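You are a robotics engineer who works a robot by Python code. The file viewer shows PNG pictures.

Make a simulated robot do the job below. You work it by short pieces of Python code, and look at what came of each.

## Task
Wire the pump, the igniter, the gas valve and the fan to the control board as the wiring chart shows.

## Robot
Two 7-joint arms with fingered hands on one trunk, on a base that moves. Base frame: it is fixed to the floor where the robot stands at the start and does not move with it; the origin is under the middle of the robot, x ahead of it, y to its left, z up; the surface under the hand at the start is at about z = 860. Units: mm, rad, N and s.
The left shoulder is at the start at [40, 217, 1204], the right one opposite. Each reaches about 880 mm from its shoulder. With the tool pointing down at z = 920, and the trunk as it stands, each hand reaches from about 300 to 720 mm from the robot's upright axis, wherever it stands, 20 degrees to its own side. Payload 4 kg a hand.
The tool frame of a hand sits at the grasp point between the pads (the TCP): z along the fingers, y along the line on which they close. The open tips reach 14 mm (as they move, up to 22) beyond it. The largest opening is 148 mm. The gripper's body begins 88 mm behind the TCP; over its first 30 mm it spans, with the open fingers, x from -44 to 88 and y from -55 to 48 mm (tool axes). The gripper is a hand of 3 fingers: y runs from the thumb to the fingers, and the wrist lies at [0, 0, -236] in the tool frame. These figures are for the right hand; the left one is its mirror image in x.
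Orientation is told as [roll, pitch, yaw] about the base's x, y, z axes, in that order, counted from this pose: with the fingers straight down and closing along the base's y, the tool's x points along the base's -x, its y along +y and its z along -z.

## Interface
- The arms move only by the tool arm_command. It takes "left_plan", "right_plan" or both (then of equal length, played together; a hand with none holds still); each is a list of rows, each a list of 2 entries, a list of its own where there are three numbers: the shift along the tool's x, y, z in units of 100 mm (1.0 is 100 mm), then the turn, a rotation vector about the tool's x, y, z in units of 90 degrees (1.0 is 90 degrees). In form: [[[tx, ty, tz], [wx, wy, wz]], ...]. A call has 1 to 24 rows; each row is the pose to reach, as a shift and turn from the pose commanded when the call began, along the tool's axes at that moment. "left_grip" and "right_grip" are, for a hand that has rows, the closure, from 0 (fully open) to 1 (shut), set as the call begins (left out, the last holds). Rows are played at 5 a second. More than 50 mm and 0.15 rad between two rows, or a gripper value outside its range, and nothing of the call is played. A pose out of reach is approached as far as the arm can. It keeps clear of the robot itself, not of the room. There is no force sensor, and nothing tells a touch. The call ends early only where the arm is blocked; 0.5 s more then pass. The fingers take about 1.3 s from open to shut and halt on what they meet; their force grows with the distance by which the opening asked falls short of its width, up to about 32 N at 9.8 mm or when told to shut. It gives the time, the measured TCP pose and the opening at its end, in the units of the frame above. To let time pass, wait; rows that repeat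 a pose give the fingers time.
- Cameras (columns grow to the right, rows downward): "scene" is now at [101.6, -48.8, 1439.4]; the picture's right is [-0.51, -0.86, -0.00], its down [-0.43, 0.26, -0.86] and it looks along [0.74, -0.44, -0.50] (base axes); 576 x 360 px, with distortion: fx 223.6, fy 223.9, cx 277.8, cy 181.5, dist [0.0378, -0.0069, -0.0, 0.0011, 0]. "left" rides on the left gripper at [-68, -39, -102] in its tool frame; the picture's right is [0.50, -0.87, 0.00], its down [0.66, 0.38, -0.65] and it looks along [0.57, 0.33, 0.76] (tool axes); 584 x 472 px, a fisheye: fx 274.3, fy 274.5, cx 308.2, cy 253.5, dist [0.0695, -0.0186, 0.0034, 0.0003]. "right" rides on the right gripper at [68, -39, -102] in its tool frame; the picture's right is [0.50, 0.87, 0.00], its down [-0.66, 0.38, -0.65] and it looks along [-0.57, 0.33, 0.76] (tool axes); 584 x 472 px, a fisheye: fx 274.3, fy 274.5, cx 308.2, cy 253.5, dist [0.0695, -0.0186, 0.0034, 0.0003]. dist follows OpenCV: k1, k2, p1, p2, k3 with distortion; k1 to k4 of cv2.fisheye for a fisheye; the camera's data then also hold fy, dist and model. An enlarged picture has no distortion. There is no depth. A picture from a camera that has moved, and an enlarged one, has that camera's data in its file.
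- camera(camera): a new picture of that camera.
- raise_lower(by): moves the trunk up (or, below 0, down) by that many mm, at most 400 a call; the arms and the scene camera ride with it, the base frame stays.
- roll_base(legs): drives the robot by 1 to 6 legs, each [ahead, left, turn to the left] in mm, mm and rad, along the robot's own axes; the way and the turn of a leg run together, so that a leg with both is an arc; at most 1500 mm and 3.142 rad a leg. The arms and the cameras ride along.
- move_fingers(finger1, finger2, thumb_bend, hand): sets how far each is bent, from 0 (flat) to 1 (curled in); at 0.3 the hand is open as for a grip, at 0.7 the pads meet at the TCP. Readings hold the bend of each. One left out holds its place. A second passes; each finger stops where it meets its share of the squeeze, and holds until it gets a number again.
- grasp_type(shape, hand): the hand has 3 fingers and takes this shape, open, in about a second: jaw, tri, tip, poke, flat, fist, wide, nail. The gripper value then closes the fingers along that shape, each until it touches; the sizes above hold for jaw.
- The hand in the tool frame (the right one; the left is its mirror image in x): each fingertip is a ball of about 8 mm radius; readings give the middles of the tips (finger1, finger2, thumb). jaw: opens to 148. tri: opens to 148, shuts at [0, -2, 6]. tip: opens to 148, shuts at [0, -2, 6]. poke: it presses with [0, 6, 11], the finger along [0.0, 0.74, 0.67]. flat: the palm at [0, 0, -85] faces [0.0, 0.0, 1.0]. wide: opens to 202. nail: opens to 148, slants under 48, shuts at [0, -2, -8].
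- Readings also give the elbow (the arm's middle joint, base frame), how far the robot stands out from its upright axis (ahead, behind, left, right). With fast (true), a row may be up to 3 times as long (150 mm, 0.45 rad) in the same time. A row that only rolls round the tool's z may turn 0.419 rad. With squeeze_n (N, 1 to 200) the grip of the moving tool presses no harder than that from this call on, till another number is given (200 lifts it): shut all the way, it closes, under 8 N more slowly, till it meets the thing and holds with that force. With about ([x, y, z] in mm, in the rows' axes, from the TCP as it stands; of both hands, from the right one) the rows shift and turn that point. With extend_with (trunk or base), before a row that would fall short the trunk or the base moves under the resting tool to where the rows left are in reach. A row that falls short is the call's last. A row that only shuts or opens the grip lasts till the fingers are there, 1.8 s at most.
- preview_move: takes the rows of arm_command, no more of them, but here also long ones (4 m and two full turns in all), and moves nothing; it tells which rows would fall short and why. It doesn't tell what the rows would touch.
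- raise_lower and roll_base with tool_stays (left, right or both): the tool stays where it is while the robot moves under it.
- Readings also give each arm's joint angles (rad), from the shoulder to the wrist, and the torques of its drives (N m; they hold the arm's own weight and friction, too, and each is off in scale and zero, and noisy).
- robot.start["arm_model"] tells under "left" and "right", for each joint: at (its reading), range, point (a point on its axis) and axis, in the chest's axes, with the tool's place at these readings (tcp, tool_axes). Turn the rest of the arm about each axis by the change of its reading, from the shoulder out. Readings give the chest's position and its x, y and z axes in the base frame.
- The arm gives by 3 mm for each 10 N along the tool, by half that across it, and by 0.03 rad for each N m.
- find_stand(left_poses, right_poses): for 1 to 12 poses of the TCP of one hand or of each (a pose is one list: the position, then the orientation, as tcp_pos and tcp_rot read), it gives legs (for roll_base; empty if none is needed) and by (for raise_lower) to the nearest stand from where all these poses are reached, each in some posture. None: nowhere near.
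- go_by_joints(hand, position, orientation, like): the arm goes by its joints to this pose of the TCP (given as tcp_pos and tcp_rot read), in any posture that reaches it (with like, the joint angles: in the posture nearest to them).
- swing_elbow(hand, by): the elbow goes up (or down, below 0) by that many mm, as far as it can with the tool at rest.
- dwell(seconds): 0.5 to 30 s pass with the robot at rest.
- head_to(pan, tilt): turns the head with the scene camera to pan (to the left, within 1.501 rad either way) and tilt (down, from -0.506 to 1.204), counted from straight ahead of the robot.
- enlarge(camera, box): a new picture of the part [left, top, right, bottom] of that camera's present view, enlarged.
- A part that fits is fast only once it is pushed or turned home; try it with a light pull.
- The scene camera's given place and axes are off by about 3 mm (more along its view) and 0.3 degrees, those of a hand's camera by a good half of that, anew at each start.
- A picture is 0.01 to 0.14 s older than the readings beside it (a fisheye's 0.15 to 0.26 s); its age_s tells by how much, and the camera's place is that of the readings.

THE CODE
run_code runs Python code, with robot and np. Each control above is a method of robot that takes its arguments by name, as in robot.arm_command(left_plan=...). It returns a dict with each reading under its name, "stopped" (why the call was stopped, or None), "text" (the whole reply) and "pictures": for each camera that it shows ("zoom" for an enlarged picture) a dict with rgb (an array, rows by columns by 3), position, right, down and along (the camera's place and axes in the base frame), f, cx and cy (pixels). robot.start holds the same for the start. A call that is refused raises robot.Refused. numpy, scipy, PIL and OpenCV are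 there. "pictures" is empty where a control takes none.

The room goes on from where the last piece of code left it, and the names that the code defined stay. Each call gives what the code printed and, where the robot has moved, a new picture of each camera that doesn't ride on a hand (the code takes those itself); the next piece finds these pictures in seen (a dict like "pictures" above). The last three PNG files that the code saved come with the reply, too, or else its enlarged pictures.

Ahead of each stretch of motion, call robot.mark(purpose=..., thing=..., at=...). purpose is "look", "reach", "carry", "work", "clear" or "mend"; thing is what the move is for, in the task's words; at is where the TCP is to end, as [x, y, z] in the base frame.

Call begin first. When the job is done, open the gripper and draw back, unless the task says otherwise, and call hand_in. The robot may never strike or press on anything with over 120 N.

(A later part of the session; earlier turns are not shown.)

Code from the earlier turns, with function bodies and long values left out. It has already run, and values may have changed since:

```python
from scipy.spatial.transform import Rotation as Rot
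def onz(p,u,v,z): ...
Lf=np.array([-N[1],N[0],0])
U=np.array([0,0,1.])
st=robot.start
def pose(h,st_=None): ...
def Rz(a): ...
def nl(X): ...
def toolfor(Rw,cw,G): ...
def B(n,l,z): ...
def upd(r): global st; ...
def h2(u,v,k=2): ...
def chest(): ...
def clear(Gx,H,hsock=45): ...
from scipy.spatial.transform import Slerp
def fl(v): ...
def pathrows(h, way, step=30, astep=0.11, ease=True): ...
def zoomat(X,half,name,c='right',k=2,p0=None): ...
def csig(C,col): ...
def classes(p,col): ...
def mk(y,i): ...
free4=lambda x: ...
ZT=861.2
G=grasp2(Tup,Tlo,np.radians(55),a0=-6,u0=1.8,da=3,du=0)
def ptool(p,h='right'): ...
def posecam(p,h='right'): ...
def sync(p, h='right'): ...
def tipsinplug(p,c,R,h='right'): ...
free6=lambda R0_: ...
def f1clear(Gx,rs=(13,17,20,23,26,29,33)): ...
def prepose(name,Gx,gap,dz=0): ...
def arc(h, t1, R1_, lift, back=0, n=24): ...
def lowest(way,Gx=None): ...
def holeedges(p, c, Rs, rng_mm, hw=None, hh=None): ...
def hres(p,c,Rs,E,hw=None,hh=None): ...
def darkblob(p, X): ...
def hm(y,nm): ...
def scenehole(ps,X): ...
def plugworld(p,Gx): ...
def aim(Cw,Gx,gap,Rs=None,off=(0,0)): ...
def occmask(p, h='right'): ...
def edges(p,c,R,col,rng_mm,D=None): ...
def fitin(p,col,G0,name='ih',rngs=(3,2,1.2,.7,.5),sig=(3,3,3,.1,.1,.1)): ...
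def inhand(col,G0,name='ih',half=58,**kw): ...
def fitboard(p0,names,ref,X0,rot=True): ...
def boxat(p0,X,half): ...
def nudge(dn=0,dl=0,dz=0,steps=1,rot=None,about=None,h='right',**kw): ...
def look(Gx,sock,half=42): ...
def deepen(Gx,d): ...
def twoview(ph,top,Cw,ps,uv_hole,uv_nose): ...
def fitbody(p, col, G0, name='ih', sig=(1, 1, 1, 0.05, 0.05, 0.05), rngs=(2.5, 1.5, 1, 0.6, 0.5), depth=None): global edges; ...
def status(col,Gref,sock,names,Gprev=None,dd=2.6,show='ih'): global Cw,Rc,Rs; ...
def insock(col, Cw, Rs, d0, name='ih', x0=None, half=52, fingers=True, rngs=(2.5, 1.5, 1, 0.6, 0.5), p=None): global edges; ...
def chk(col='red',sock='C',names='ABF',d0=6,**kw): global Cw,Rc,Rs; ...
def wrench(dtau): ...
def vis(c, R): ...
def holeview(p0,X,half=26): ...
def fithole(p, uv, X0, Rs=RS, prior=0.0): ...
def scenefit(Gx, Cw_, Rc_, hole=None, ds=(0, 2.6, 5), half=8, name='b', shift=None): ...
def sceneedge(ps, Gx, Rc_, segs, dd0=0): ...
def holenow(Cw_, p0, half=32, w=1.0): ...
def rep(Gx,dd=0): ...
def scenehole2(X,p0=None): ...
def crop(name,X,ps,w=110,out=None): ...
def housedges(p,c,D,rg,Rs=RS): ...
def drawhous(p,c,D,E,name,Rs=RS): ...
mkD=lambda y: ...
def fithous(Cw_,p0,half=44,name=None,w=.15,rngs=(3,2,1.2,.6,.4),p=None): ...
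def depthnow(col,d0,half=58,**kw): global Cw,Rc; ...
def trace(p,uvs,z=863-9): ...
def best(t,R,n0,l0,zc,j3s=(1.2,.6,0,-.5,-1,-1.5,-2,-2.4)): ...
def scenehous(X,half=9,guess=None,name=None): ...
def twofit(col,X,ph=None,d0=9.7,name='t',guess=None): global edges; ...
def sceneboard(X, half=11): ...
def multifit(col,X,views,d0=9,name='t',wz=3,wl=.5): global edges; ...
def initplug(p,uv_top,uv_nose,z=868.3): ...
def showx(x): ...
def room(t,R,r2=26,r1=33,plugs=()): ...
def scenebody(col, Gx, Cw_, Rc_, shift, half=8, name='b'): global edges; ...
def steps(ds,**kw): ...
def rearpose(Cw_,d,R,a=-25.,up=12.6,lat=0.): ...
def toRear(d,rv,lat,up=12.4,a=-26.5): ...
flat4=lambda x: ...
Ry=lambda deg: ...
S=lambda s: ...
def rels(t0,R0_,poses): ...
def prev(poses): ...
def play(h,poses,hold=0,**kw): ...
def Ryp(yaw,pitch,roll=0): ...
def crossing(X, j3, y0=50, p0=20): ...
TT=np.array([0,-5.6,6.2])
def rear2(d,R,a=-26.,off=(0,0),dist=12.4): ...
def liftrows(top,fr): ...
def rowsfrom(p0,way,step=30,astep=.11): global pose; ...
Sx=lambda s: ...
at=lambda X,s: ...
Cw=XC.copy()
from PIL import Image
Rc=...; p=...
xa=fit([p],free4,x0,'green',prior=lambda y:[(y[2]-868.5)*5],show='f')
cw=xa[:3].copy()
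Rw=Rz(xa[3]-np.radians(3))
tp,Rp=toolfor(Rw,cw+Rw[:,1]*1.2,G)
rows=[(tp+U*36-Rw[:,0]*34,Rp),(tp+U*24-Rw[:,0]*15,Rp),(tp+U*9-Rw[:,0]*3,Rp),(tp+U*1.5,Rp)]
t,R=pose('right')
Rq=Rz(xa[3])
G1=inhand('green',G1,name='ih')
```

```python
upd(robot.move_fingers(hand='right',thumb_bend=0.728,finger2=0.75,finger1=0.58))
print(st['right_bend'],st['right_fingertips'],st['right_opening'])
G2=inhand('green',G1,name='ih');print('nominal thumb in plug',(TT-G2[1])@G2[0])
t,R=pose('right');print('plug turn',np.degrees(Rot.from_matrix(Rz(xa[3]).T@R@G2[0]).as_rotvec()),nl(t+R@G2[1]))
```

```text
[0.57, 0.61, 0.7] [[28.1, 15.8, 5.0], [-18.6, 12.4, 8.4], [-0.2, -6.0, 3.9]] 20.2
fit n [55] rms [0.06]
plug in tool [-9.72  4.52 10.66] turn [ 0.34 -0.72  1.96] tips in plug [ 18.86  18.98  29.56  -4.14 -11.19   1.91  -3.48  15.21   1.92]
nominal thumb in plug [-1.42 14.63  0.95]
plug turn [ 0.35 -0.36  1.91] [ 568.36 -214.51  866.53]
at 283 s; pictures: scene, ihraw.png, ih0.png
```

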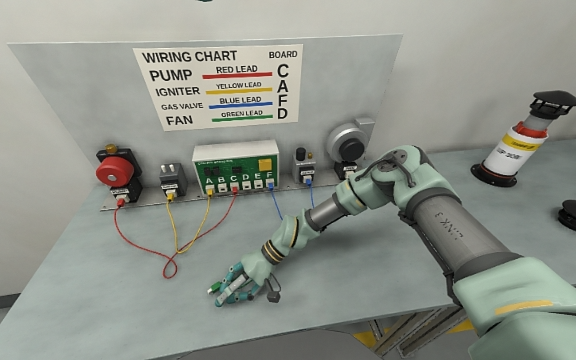

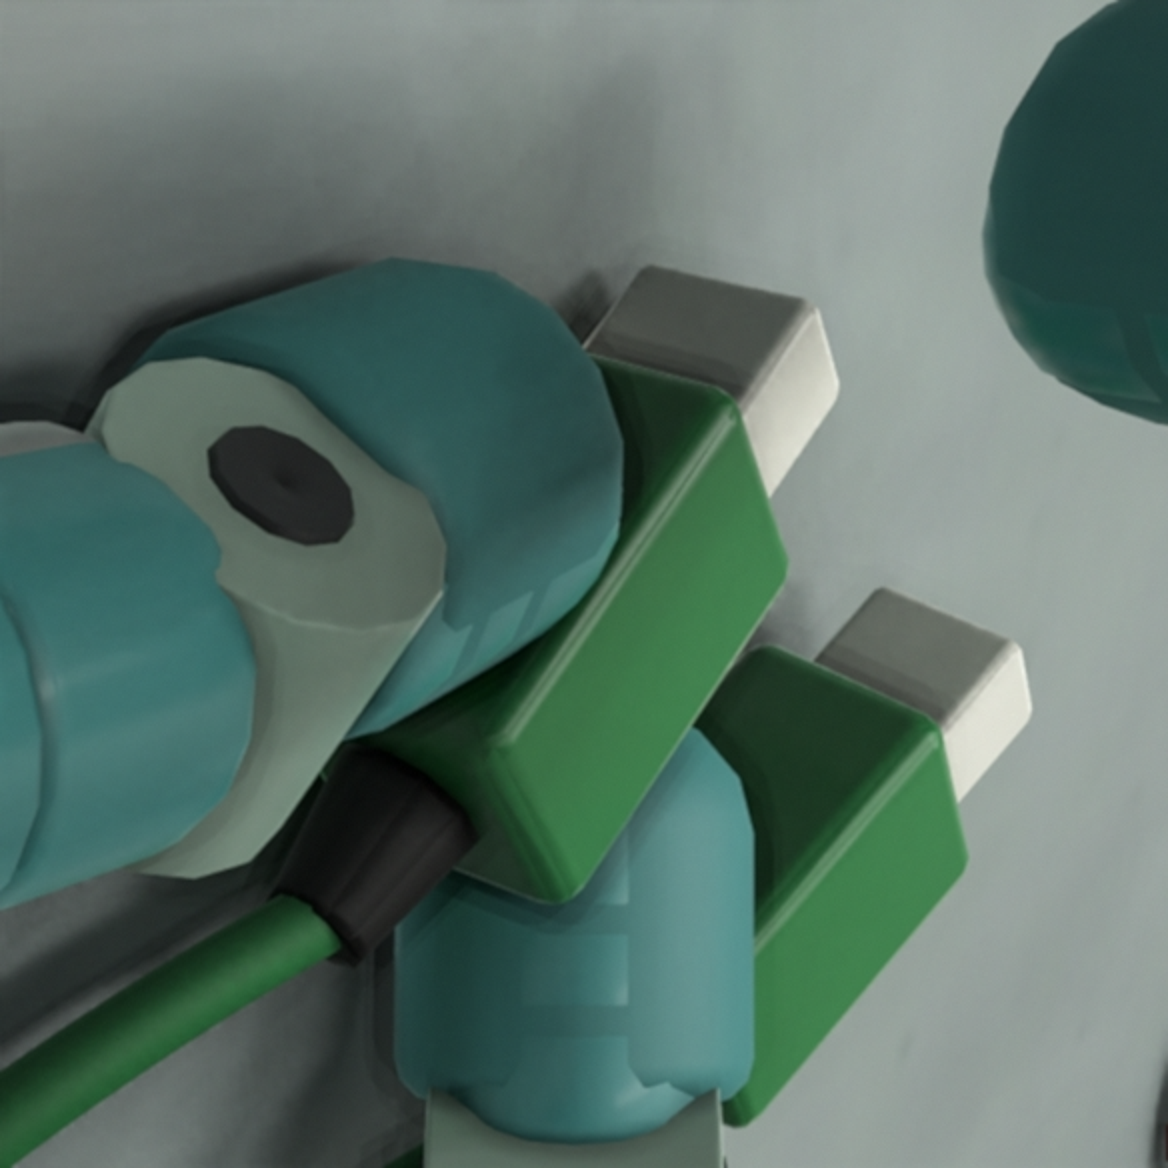

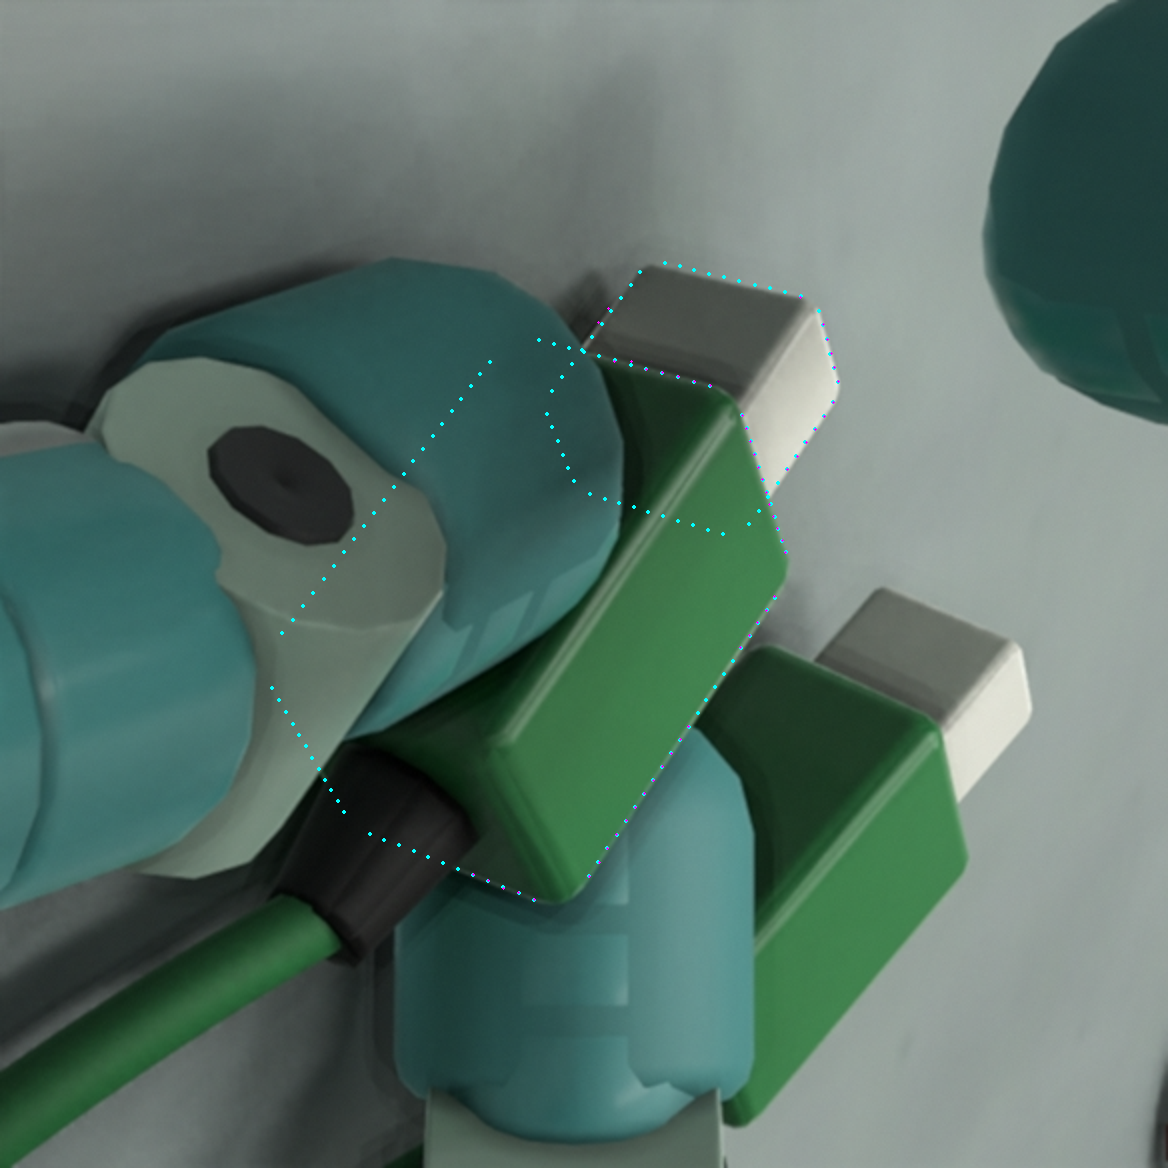

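```python
Gnom=G;G=G2
CwC=Cw.copy();Cw=CwC-Lf*44
t,R=pose('right')
ta,Ra=aim(Cw,G,25);t10,_=aim(Cw,G,-10)
print('aim',nl(ta),'wrist',nl(ta-Ra[:,2]*236));room(t10,Ra,plugs=(-249,-380));room(ta,Ra,plugs=(-249,-380))
sl=Slerp([0,1],Rot.from_matrix([R,Ra]))
print('angle',np.degrees(np.linalg.norm(Rot.from_matrix(R.T@Ra).as_rotvec())))
way=[(t+B(0,-1,14),R),(B(590,-245,935),sl(.1).as_matrix()),(B(690,-280,965),sl(.5).as_matrix()),(B(790,-294,960),sl(.88).as_matrix()),(ta+B(-30,0,12),Ra),(ta,Ra)]
rows=pathrows('right',way,step=34,astep=.125);print(len(rows));prev(rows[:24]);lowest(rows[3:])
print(best(ta,Ra,189,-298,chest()[0][2]))
```

```text
aim [ 872.5  -300.84  923.61] wrist [ 684.96 -436.89  968.5 ]
{'bench': (13.2, 'f2'), 'face': (-1.4, 'f1'), 'housings': (-2.4, 'f1'), 'plug-249': (28.9, 'f2'), 'plug-380': (11.5, 'body60')}
{'bench': (13.2, 'f2'), 'face': (33.6, 'f1'), 'housings': (20.1, 'f1'), 'plug-249': (29.9, 'f2'), 'plug-380': (18.6, 'f1')}
angle 141.34069627917617
23
every row is in reach
lowest (np.float64(12.687477441699684), 'f2pip') foremost (np.float64(905.6595661035506), 'f1tip')
{np.False_: (array([ 0.96,  0.41, -1.5 ,  1.3 , -0.72, -0.38, -1.84]), np.float64(0.8159022083432181), array([ 271.31, -767.01, 1066.43])), np.True_: (array([ 0.96,  0.41, -1.5 ,  1.3 ,  2.23,  0.38,  1.1 ]), np.float64(0.6357691895328537), array([ 271.29, -767.  , 1066.4 ]))}
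at 283 s; pictures: scene
```

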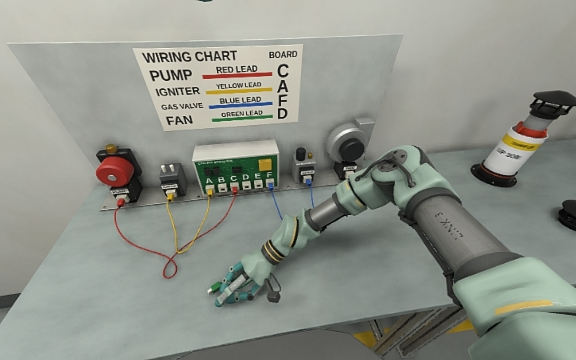

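```python
robot.mark(purpose='carry',thing='green lead plug to board socket D',at=fl(ta))
play('right',rows)
G3=inhand('green',G,name='ih')
Rc=robot.camera(camera='right')['pictures']['right']
Image.fromarray(Rc['rgb']).resize((1168,944)).save('r.png')
Cw=fithous(Cw,Rc,name='h');rep(G3)
```

```text
t 288.4 at [ 870.79 -301.2   924.6 ] err [-1.71 -0.36  0.99] rot err deg [0.01 0.06 0.5 ] q [ 0.5   0.12 -0.48  1.34  0.95 -0.47  1.98] elbow z 951.7
fit n [64] rms [0.09]
plug in tool [-9.64  5.16 11.14] turn [ 2.2   0.1  -2.11] tips in plug [ 17.45  21.24  28.63  -5.25 -11.31   1.75  -3.99  14.19   2.54]
housing n 91 rms 0.033 [ 926.18 -291.98  911.3 ] moved [ 1.33  0.74 -0.45]
nose - hole [-26.97  -0.33  -1.3 ] turn [2.21 2.15 0.48]
at 288 s; pictures: scene, ih0.png, r.png, h.png
```

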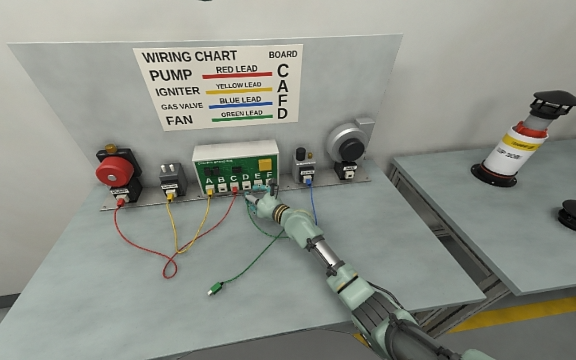

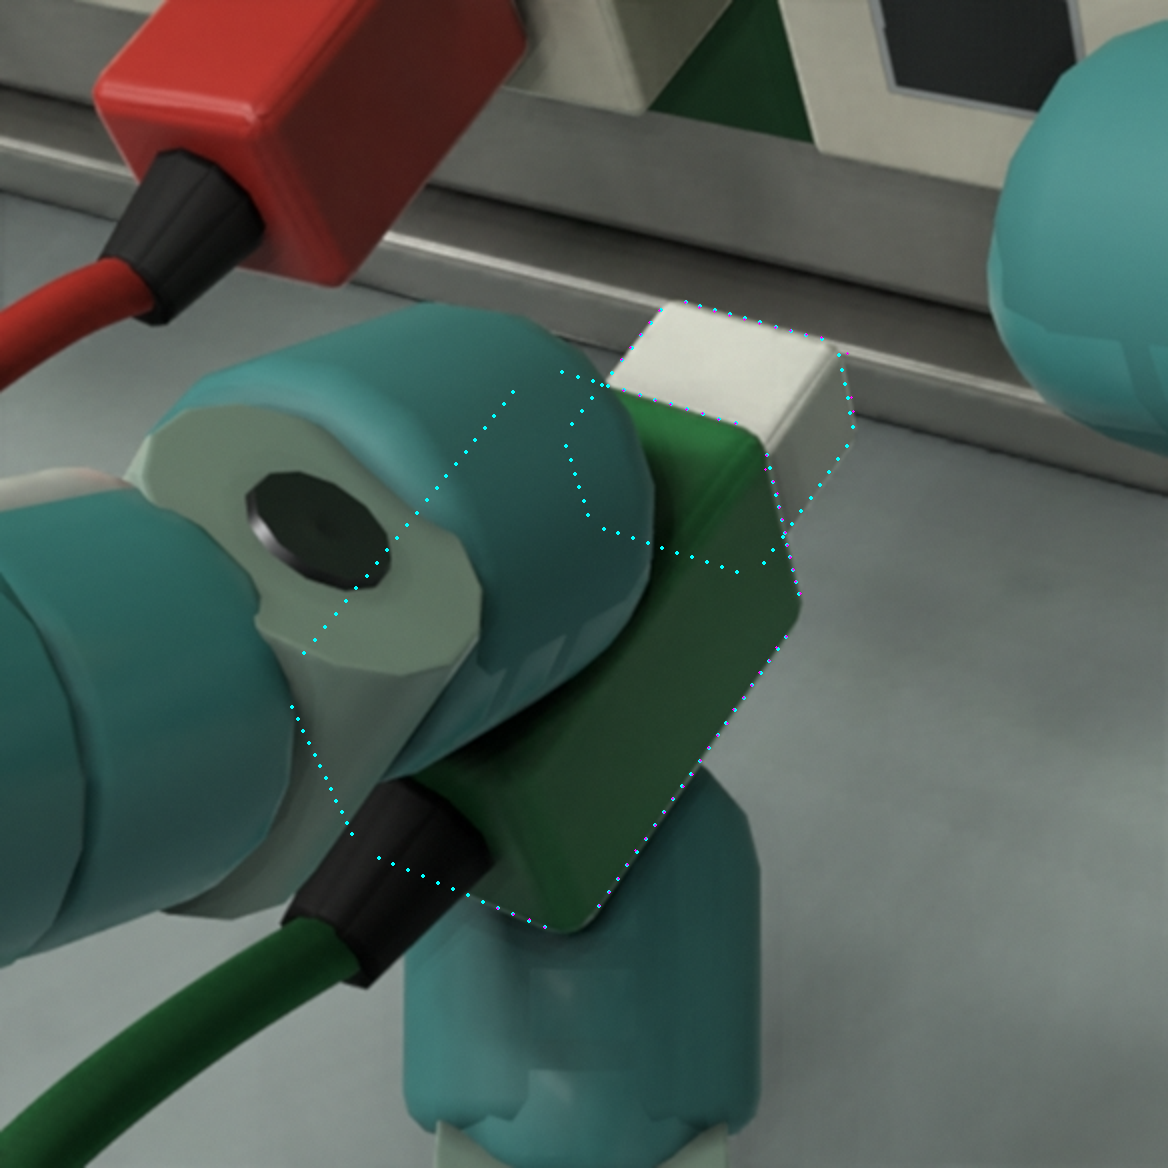

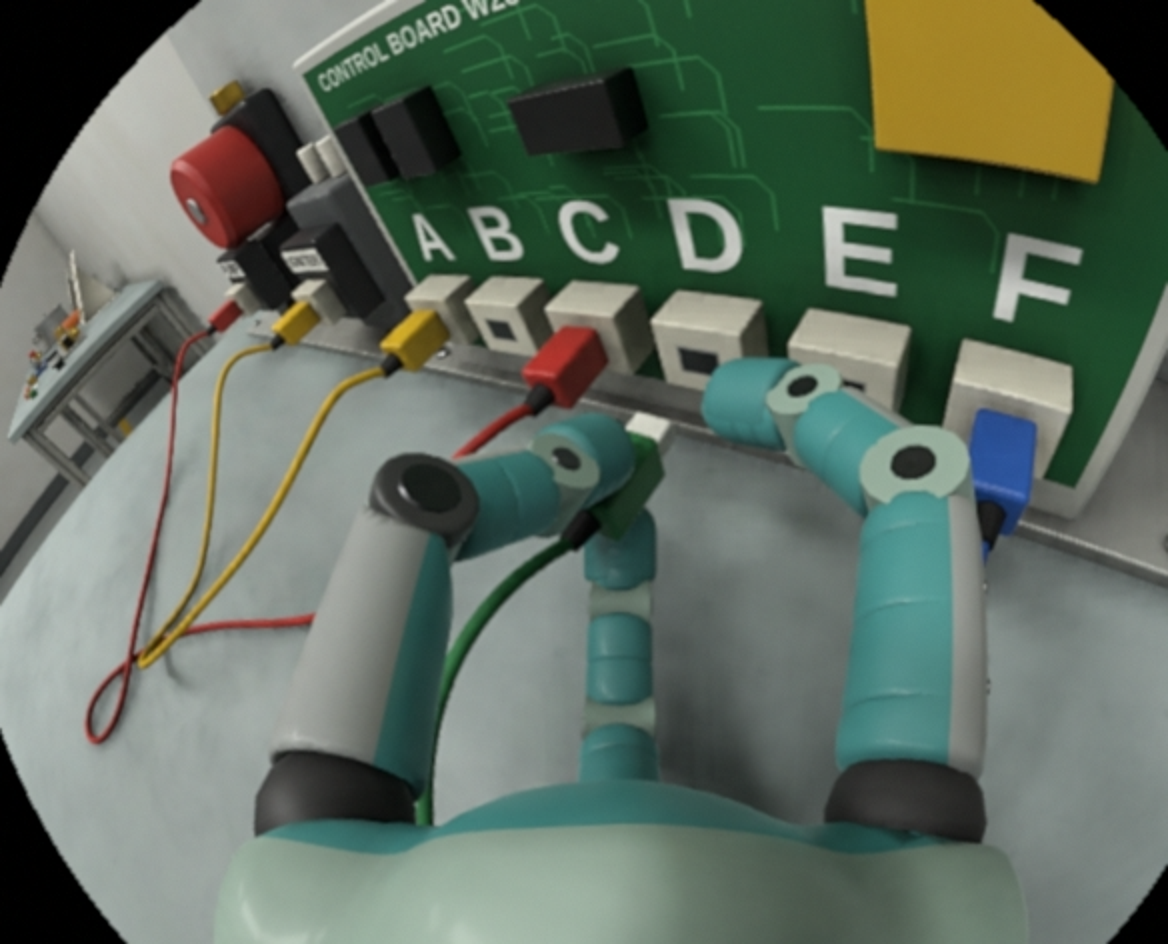

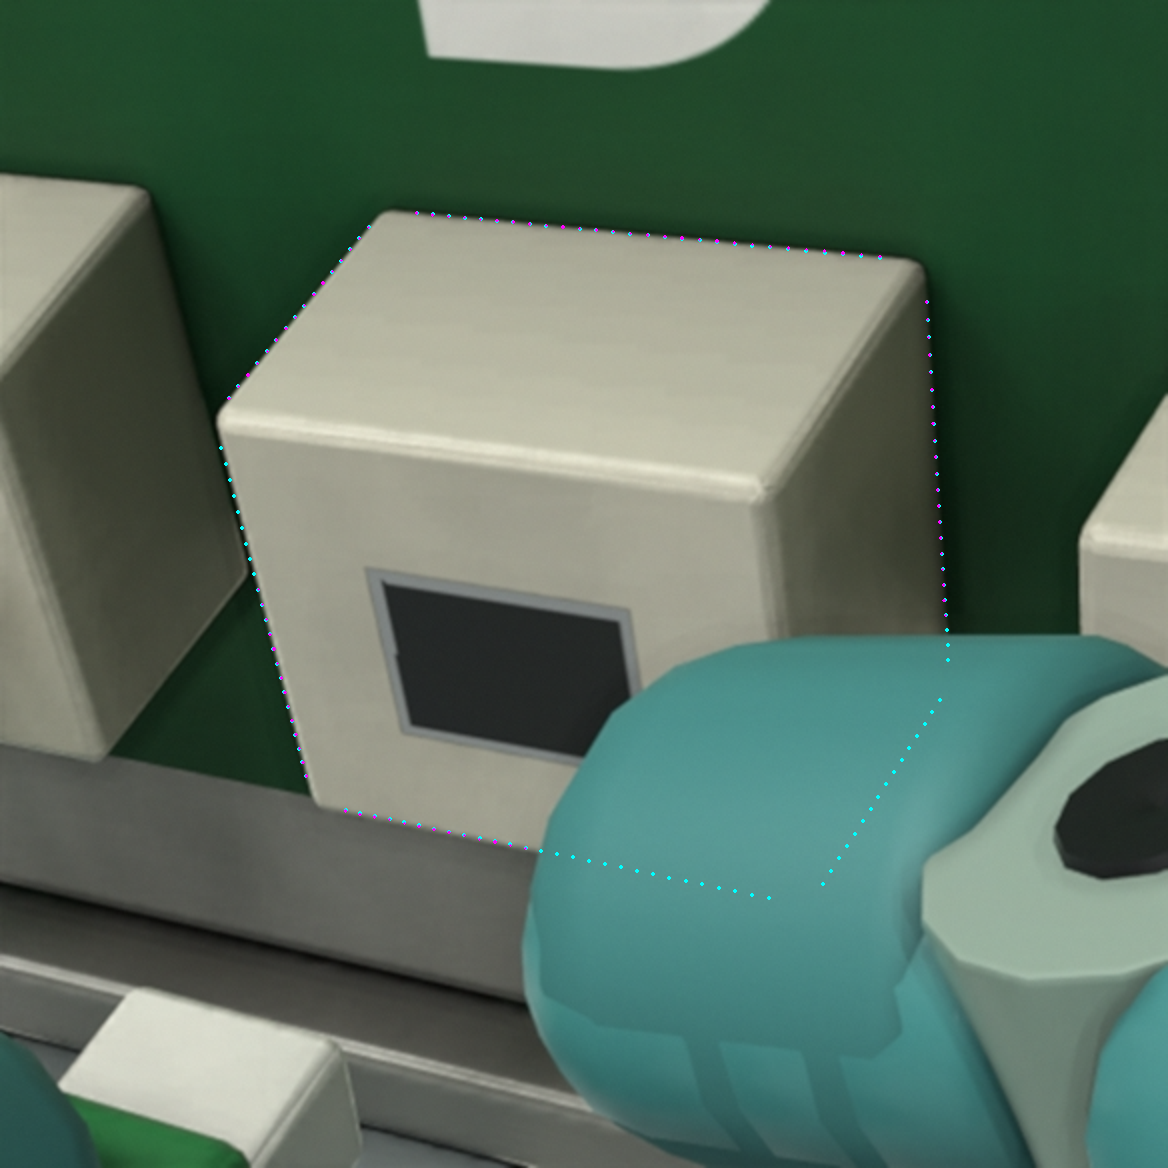

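```python
G=G3;sync(Rc)
ta,Ra=aim(Cw,G,3.0);tb,_=aim(Cw,G,12)
t10,_=aim(Cw,G,-10);room(t10,Ra,plugs=(-249,-380))
play('right',[(tb,Ra),(ta,Ra)])
G3=inhand('green',G,name='ih')
Rc=robot.camera(camera='right')['pictures']['right']
Cw=fithous(Cw,Rc,name='h');e=rep(G3);rep(G3,1);rep(G3,-1)
```

```text
{'bench': (12.2, 'f2'), 'face': (-0.0, 'f1'), 'housings': (-0.1, 'f1'), 'plug-249': (27.7, 'th'), 'plug-380': (13.2, 'body60')}
t 289.4 at [ 894.19 -299.28  924.4 ] err [-0.55  0.16  0.67] rot err deg [-0.06 -0.18 -0.05] q [ 0.57  0.11 -0.53  1.23  0.98 -0.38  1.89] elbow z 968.1
fit n [70] rms [0.07]
plug in tool [-9.92  5.24 11.5 ] turn [-1.02 -0.62  0.31] tips in plug [ 17.71  20.95  29.11  -5.46 -11.     1.9   -4.05  14.47   3.13]
housing n 73 rms 0.039 [ 926.36 -292.15  913.41] moved [ 0.18 -0.17  2.11]
nose - hole [-2.69  1.09 -0.18] turn [-1.05 -0.55 -0.72]
nose - hole [-2.12  1.55 -0.86] turn [-1.05 -0.55 -0.72]
nose - hole [-3.27  0.64  0.5 ] turn [-1.05 -0.55 -0.72]
at 289 s; pictures: scene, ihraw.png, ih0.png, h.png
```

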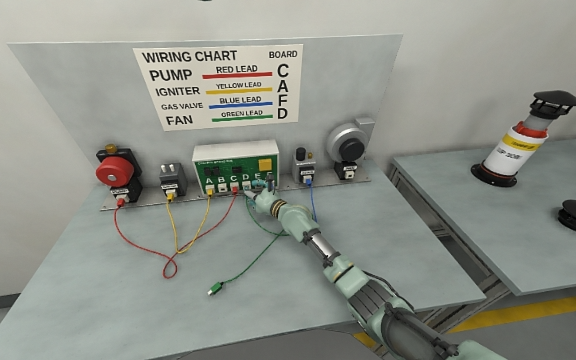

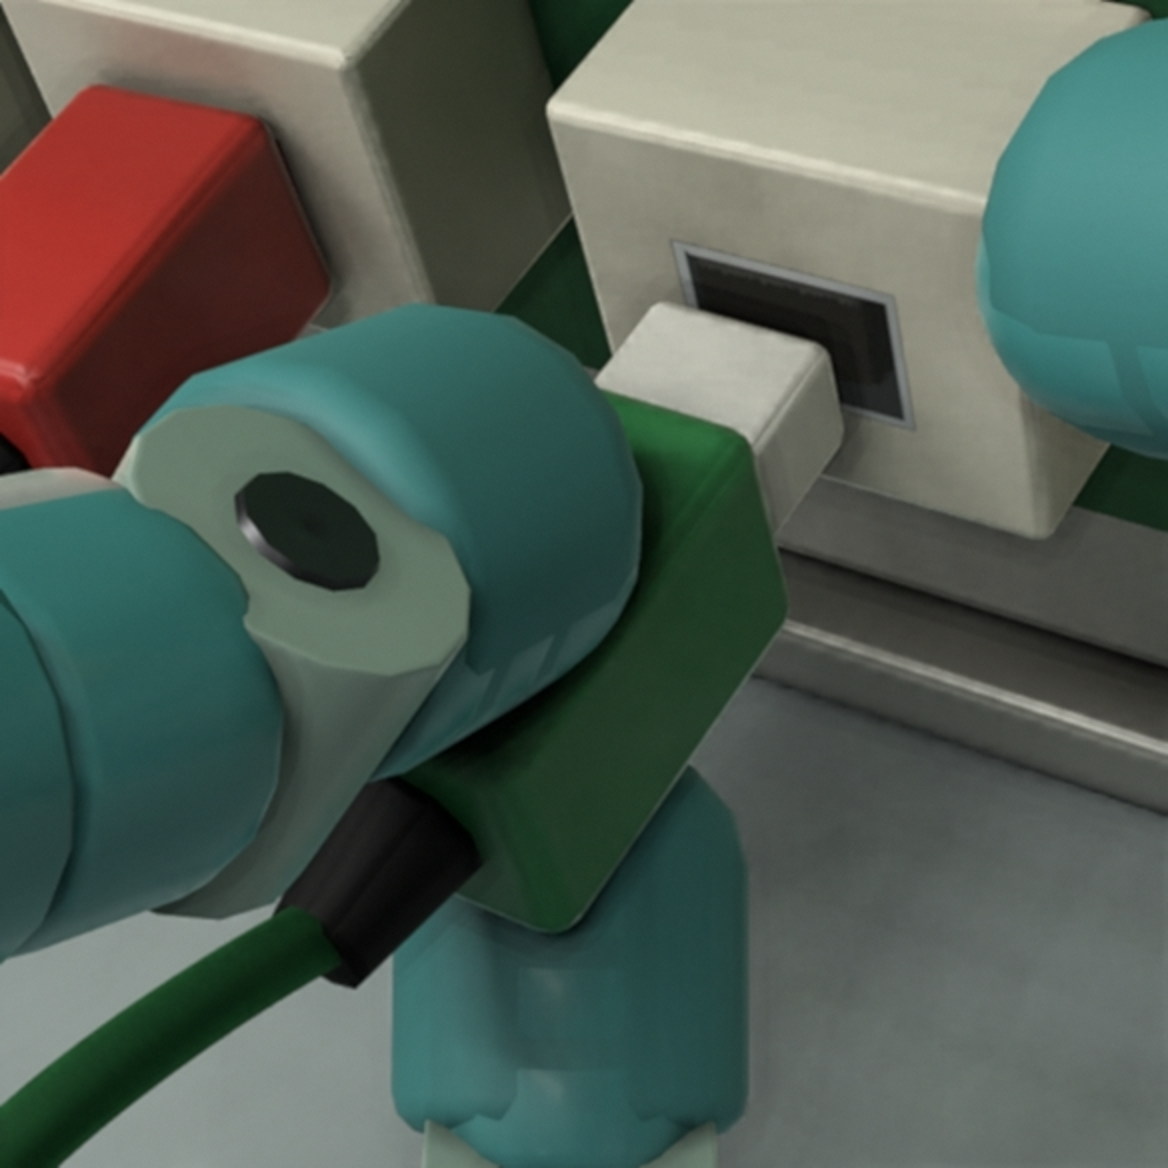

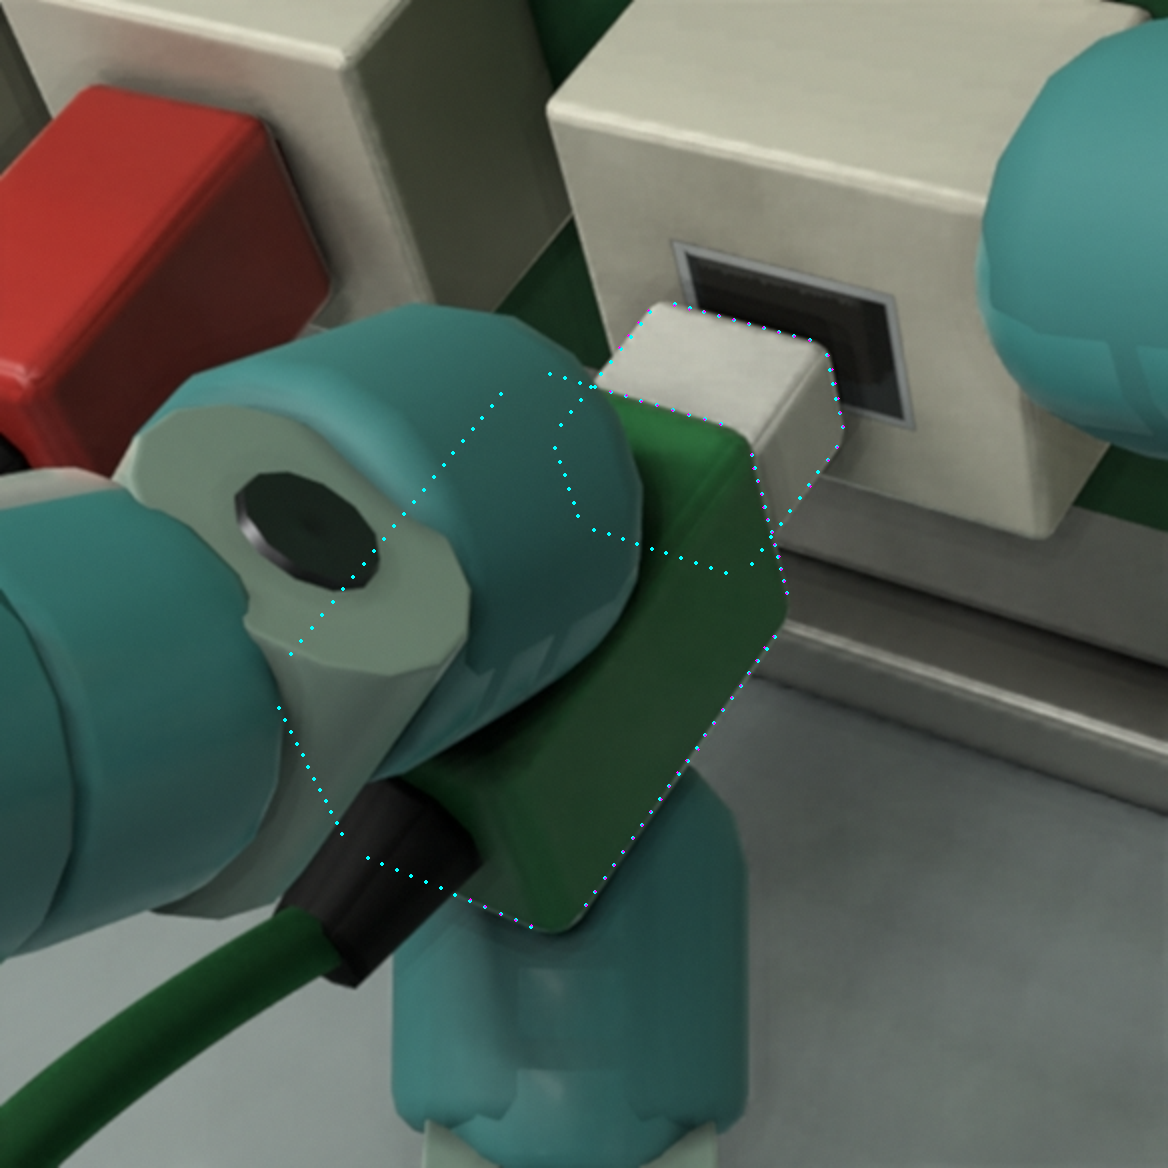

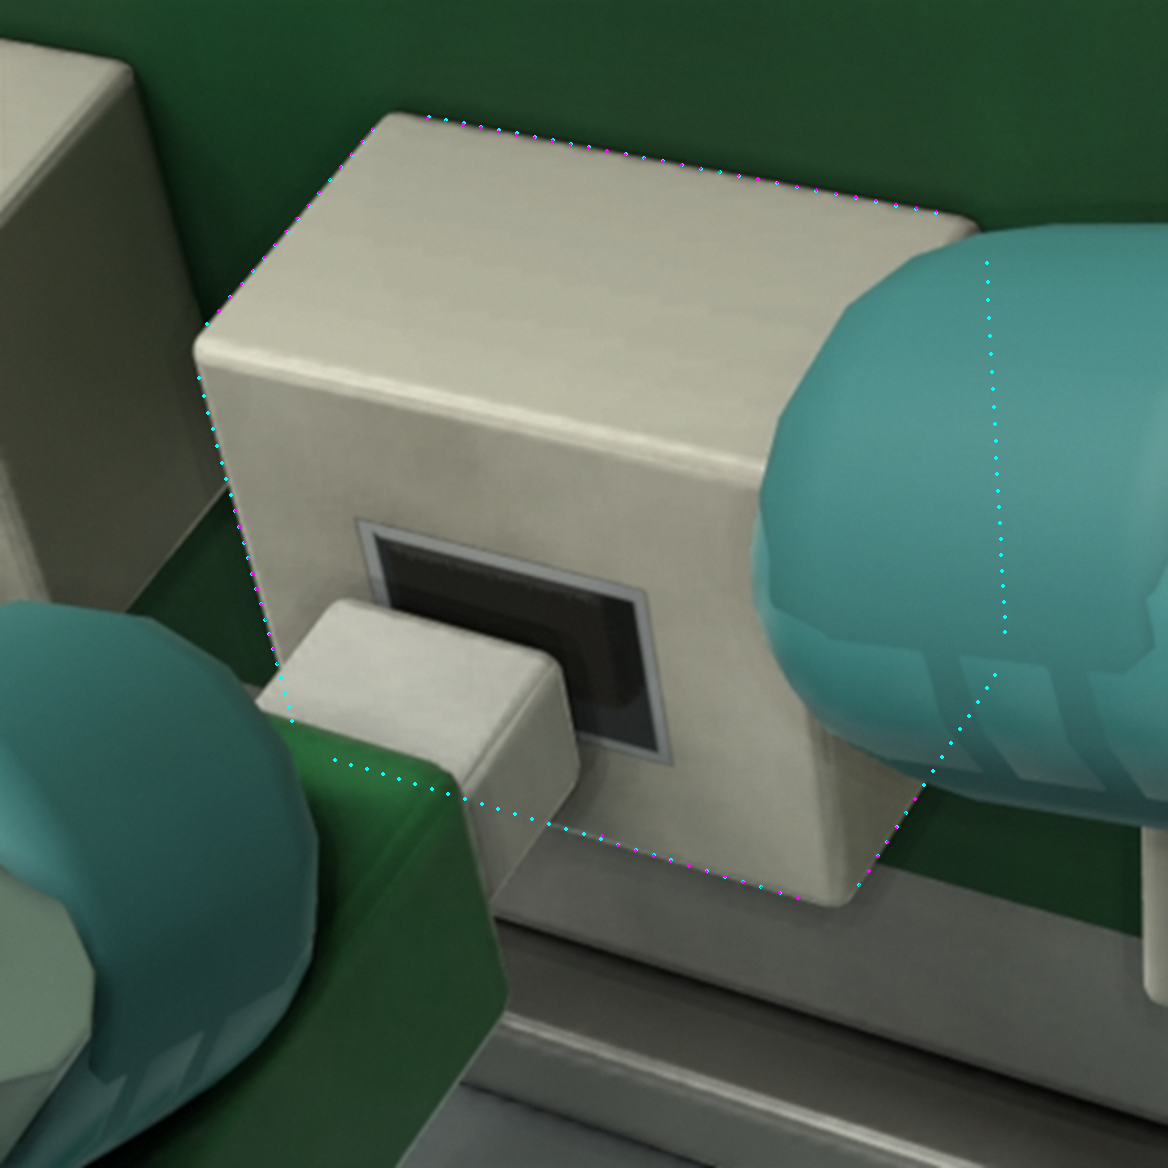

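```python
G=G3
robot.mark(purpose='work',thing='green lead plug into board socket D',at=fl(aim(Cw,G,-10)[0]))
steps([(1.6,-0.95,0.1)])
G3=inhand('green',G,name='ih')
Rc=robot.camera(camera='right')['pictures']['right']
Cw=fithous(Cw,Rc,name=None);e=rep(G3)
tq0=np.array(st['right_joint torques'])
```

```text
t 290.3 at [ 896.75 -299.01  925.9 ] err [0.96 1.22 1.4 ] rot err deg [0. 0. 0.] q [ 0.58  0.12 -0.54  1.22  0.99 -0.38  1.89] elbow z 971.2
fit n [73] rms [0.07]
plug in tool [-9.92  5.23 11.46] turn [0.01 0.01 0.01] tips in plug [ 17.74  20.94  29.09  -5.43 -11.01   1.89  -4.02  14.46   3.11]
housing n 75 rms 0.066 [ 926.28 -291.96  912.21] moved [-0.08  0.19 -1.2 ]
nose - hole [-1.37  0.58  0.49] turn [-0.9  -0.49 -0.76]
at 290 s; pictures: scene, ihraw.png, ih0.png
```

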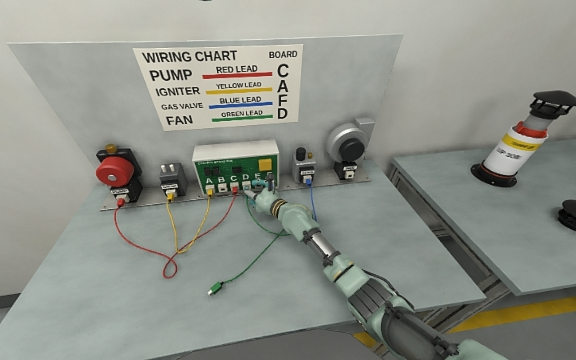

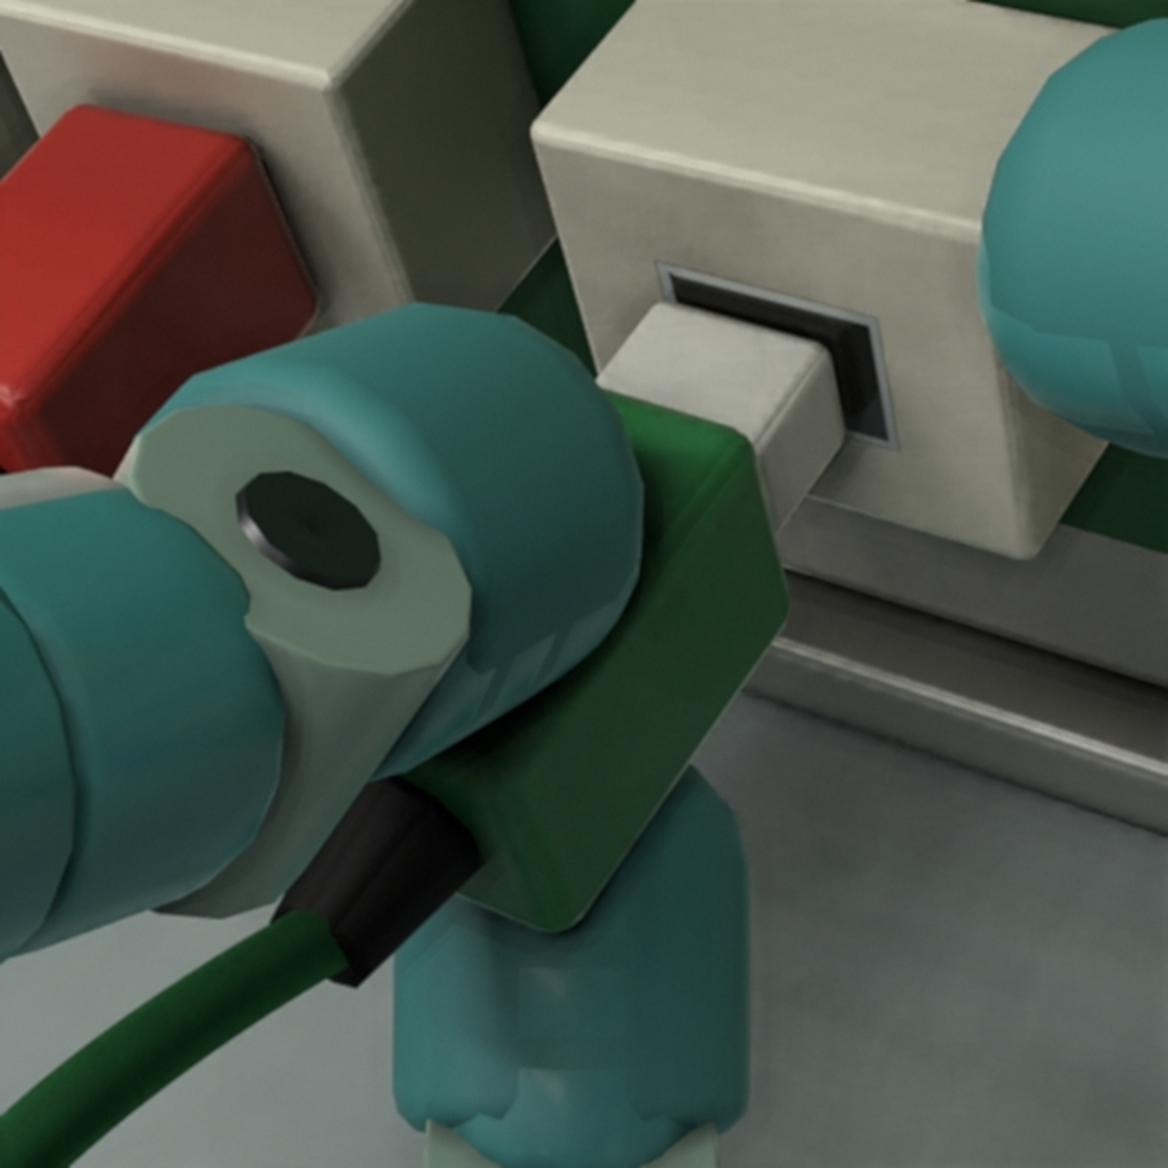

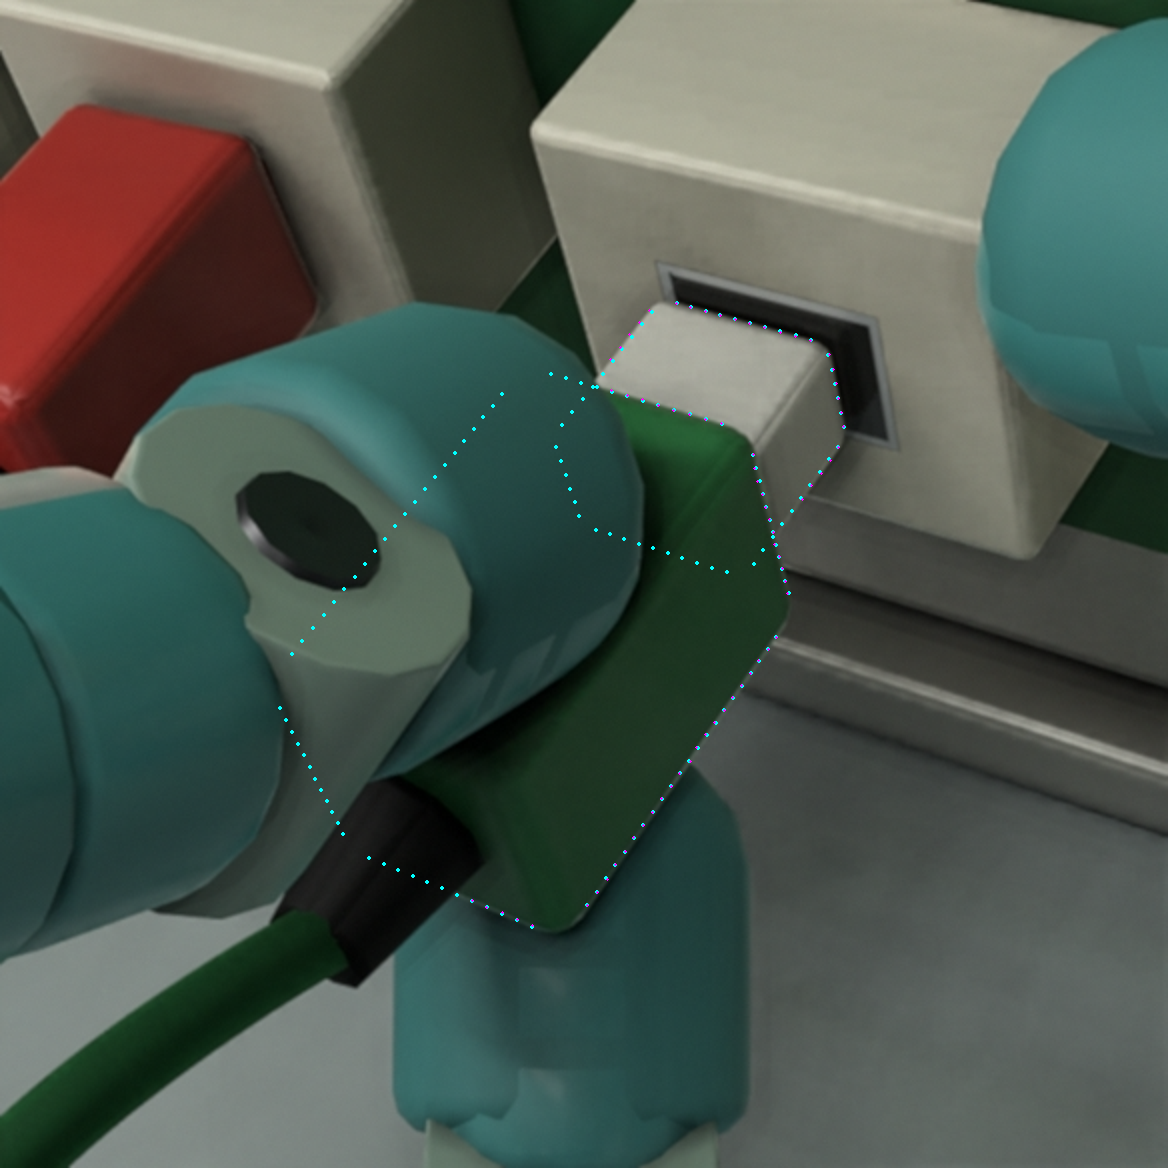

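```python
G=G3
steps([(0.6,-0.55,-0.4),(2.8,-0.55,-0.4),(5.2,-0.55,-0.4)])
print('F',wrench(np.array(st['right_joint torques'])-tq0))
G3=inhand('green',G,name='ih')
x,Gd=depthnow('green',3.5)
```

```text
t 291.4 at [ 898.9 -299.1  923.4] err [-3.05  0.46 -2.1 ] rot err deg [-0.03 -0.06  0.04] q [ 0.6   0.12 -0.56  1.19  1.02 -0.35  1.86] elbow z 974.0
F [ 7.71  0.69 -3.19]
fit n [70] rms [0.16]
plug in tool [-8.99  2.2   9.52] turn [-1.87  1.65 -7.86] tips in plug [ 15.38  19.96  28.41  -3.58 -13.56   0.89  -4.01  12.56   0.92]
housing n 67 rms 0.048 [ 927.26 -292.66  912.13] moved [ 0.99 -0.7  -0.07]
fit n [48] rms [0.07]
depth 1.8 off [0.26 0.27] turn [-4.15  1.47 -2.84] tips (a,up,right) [ 17.86  19.62  29.05  -6.14 -11.26   2.38  -3.98  14.77   2.87]
at 291 s; pictures: scene, h.png, araw.png, a0.png
```

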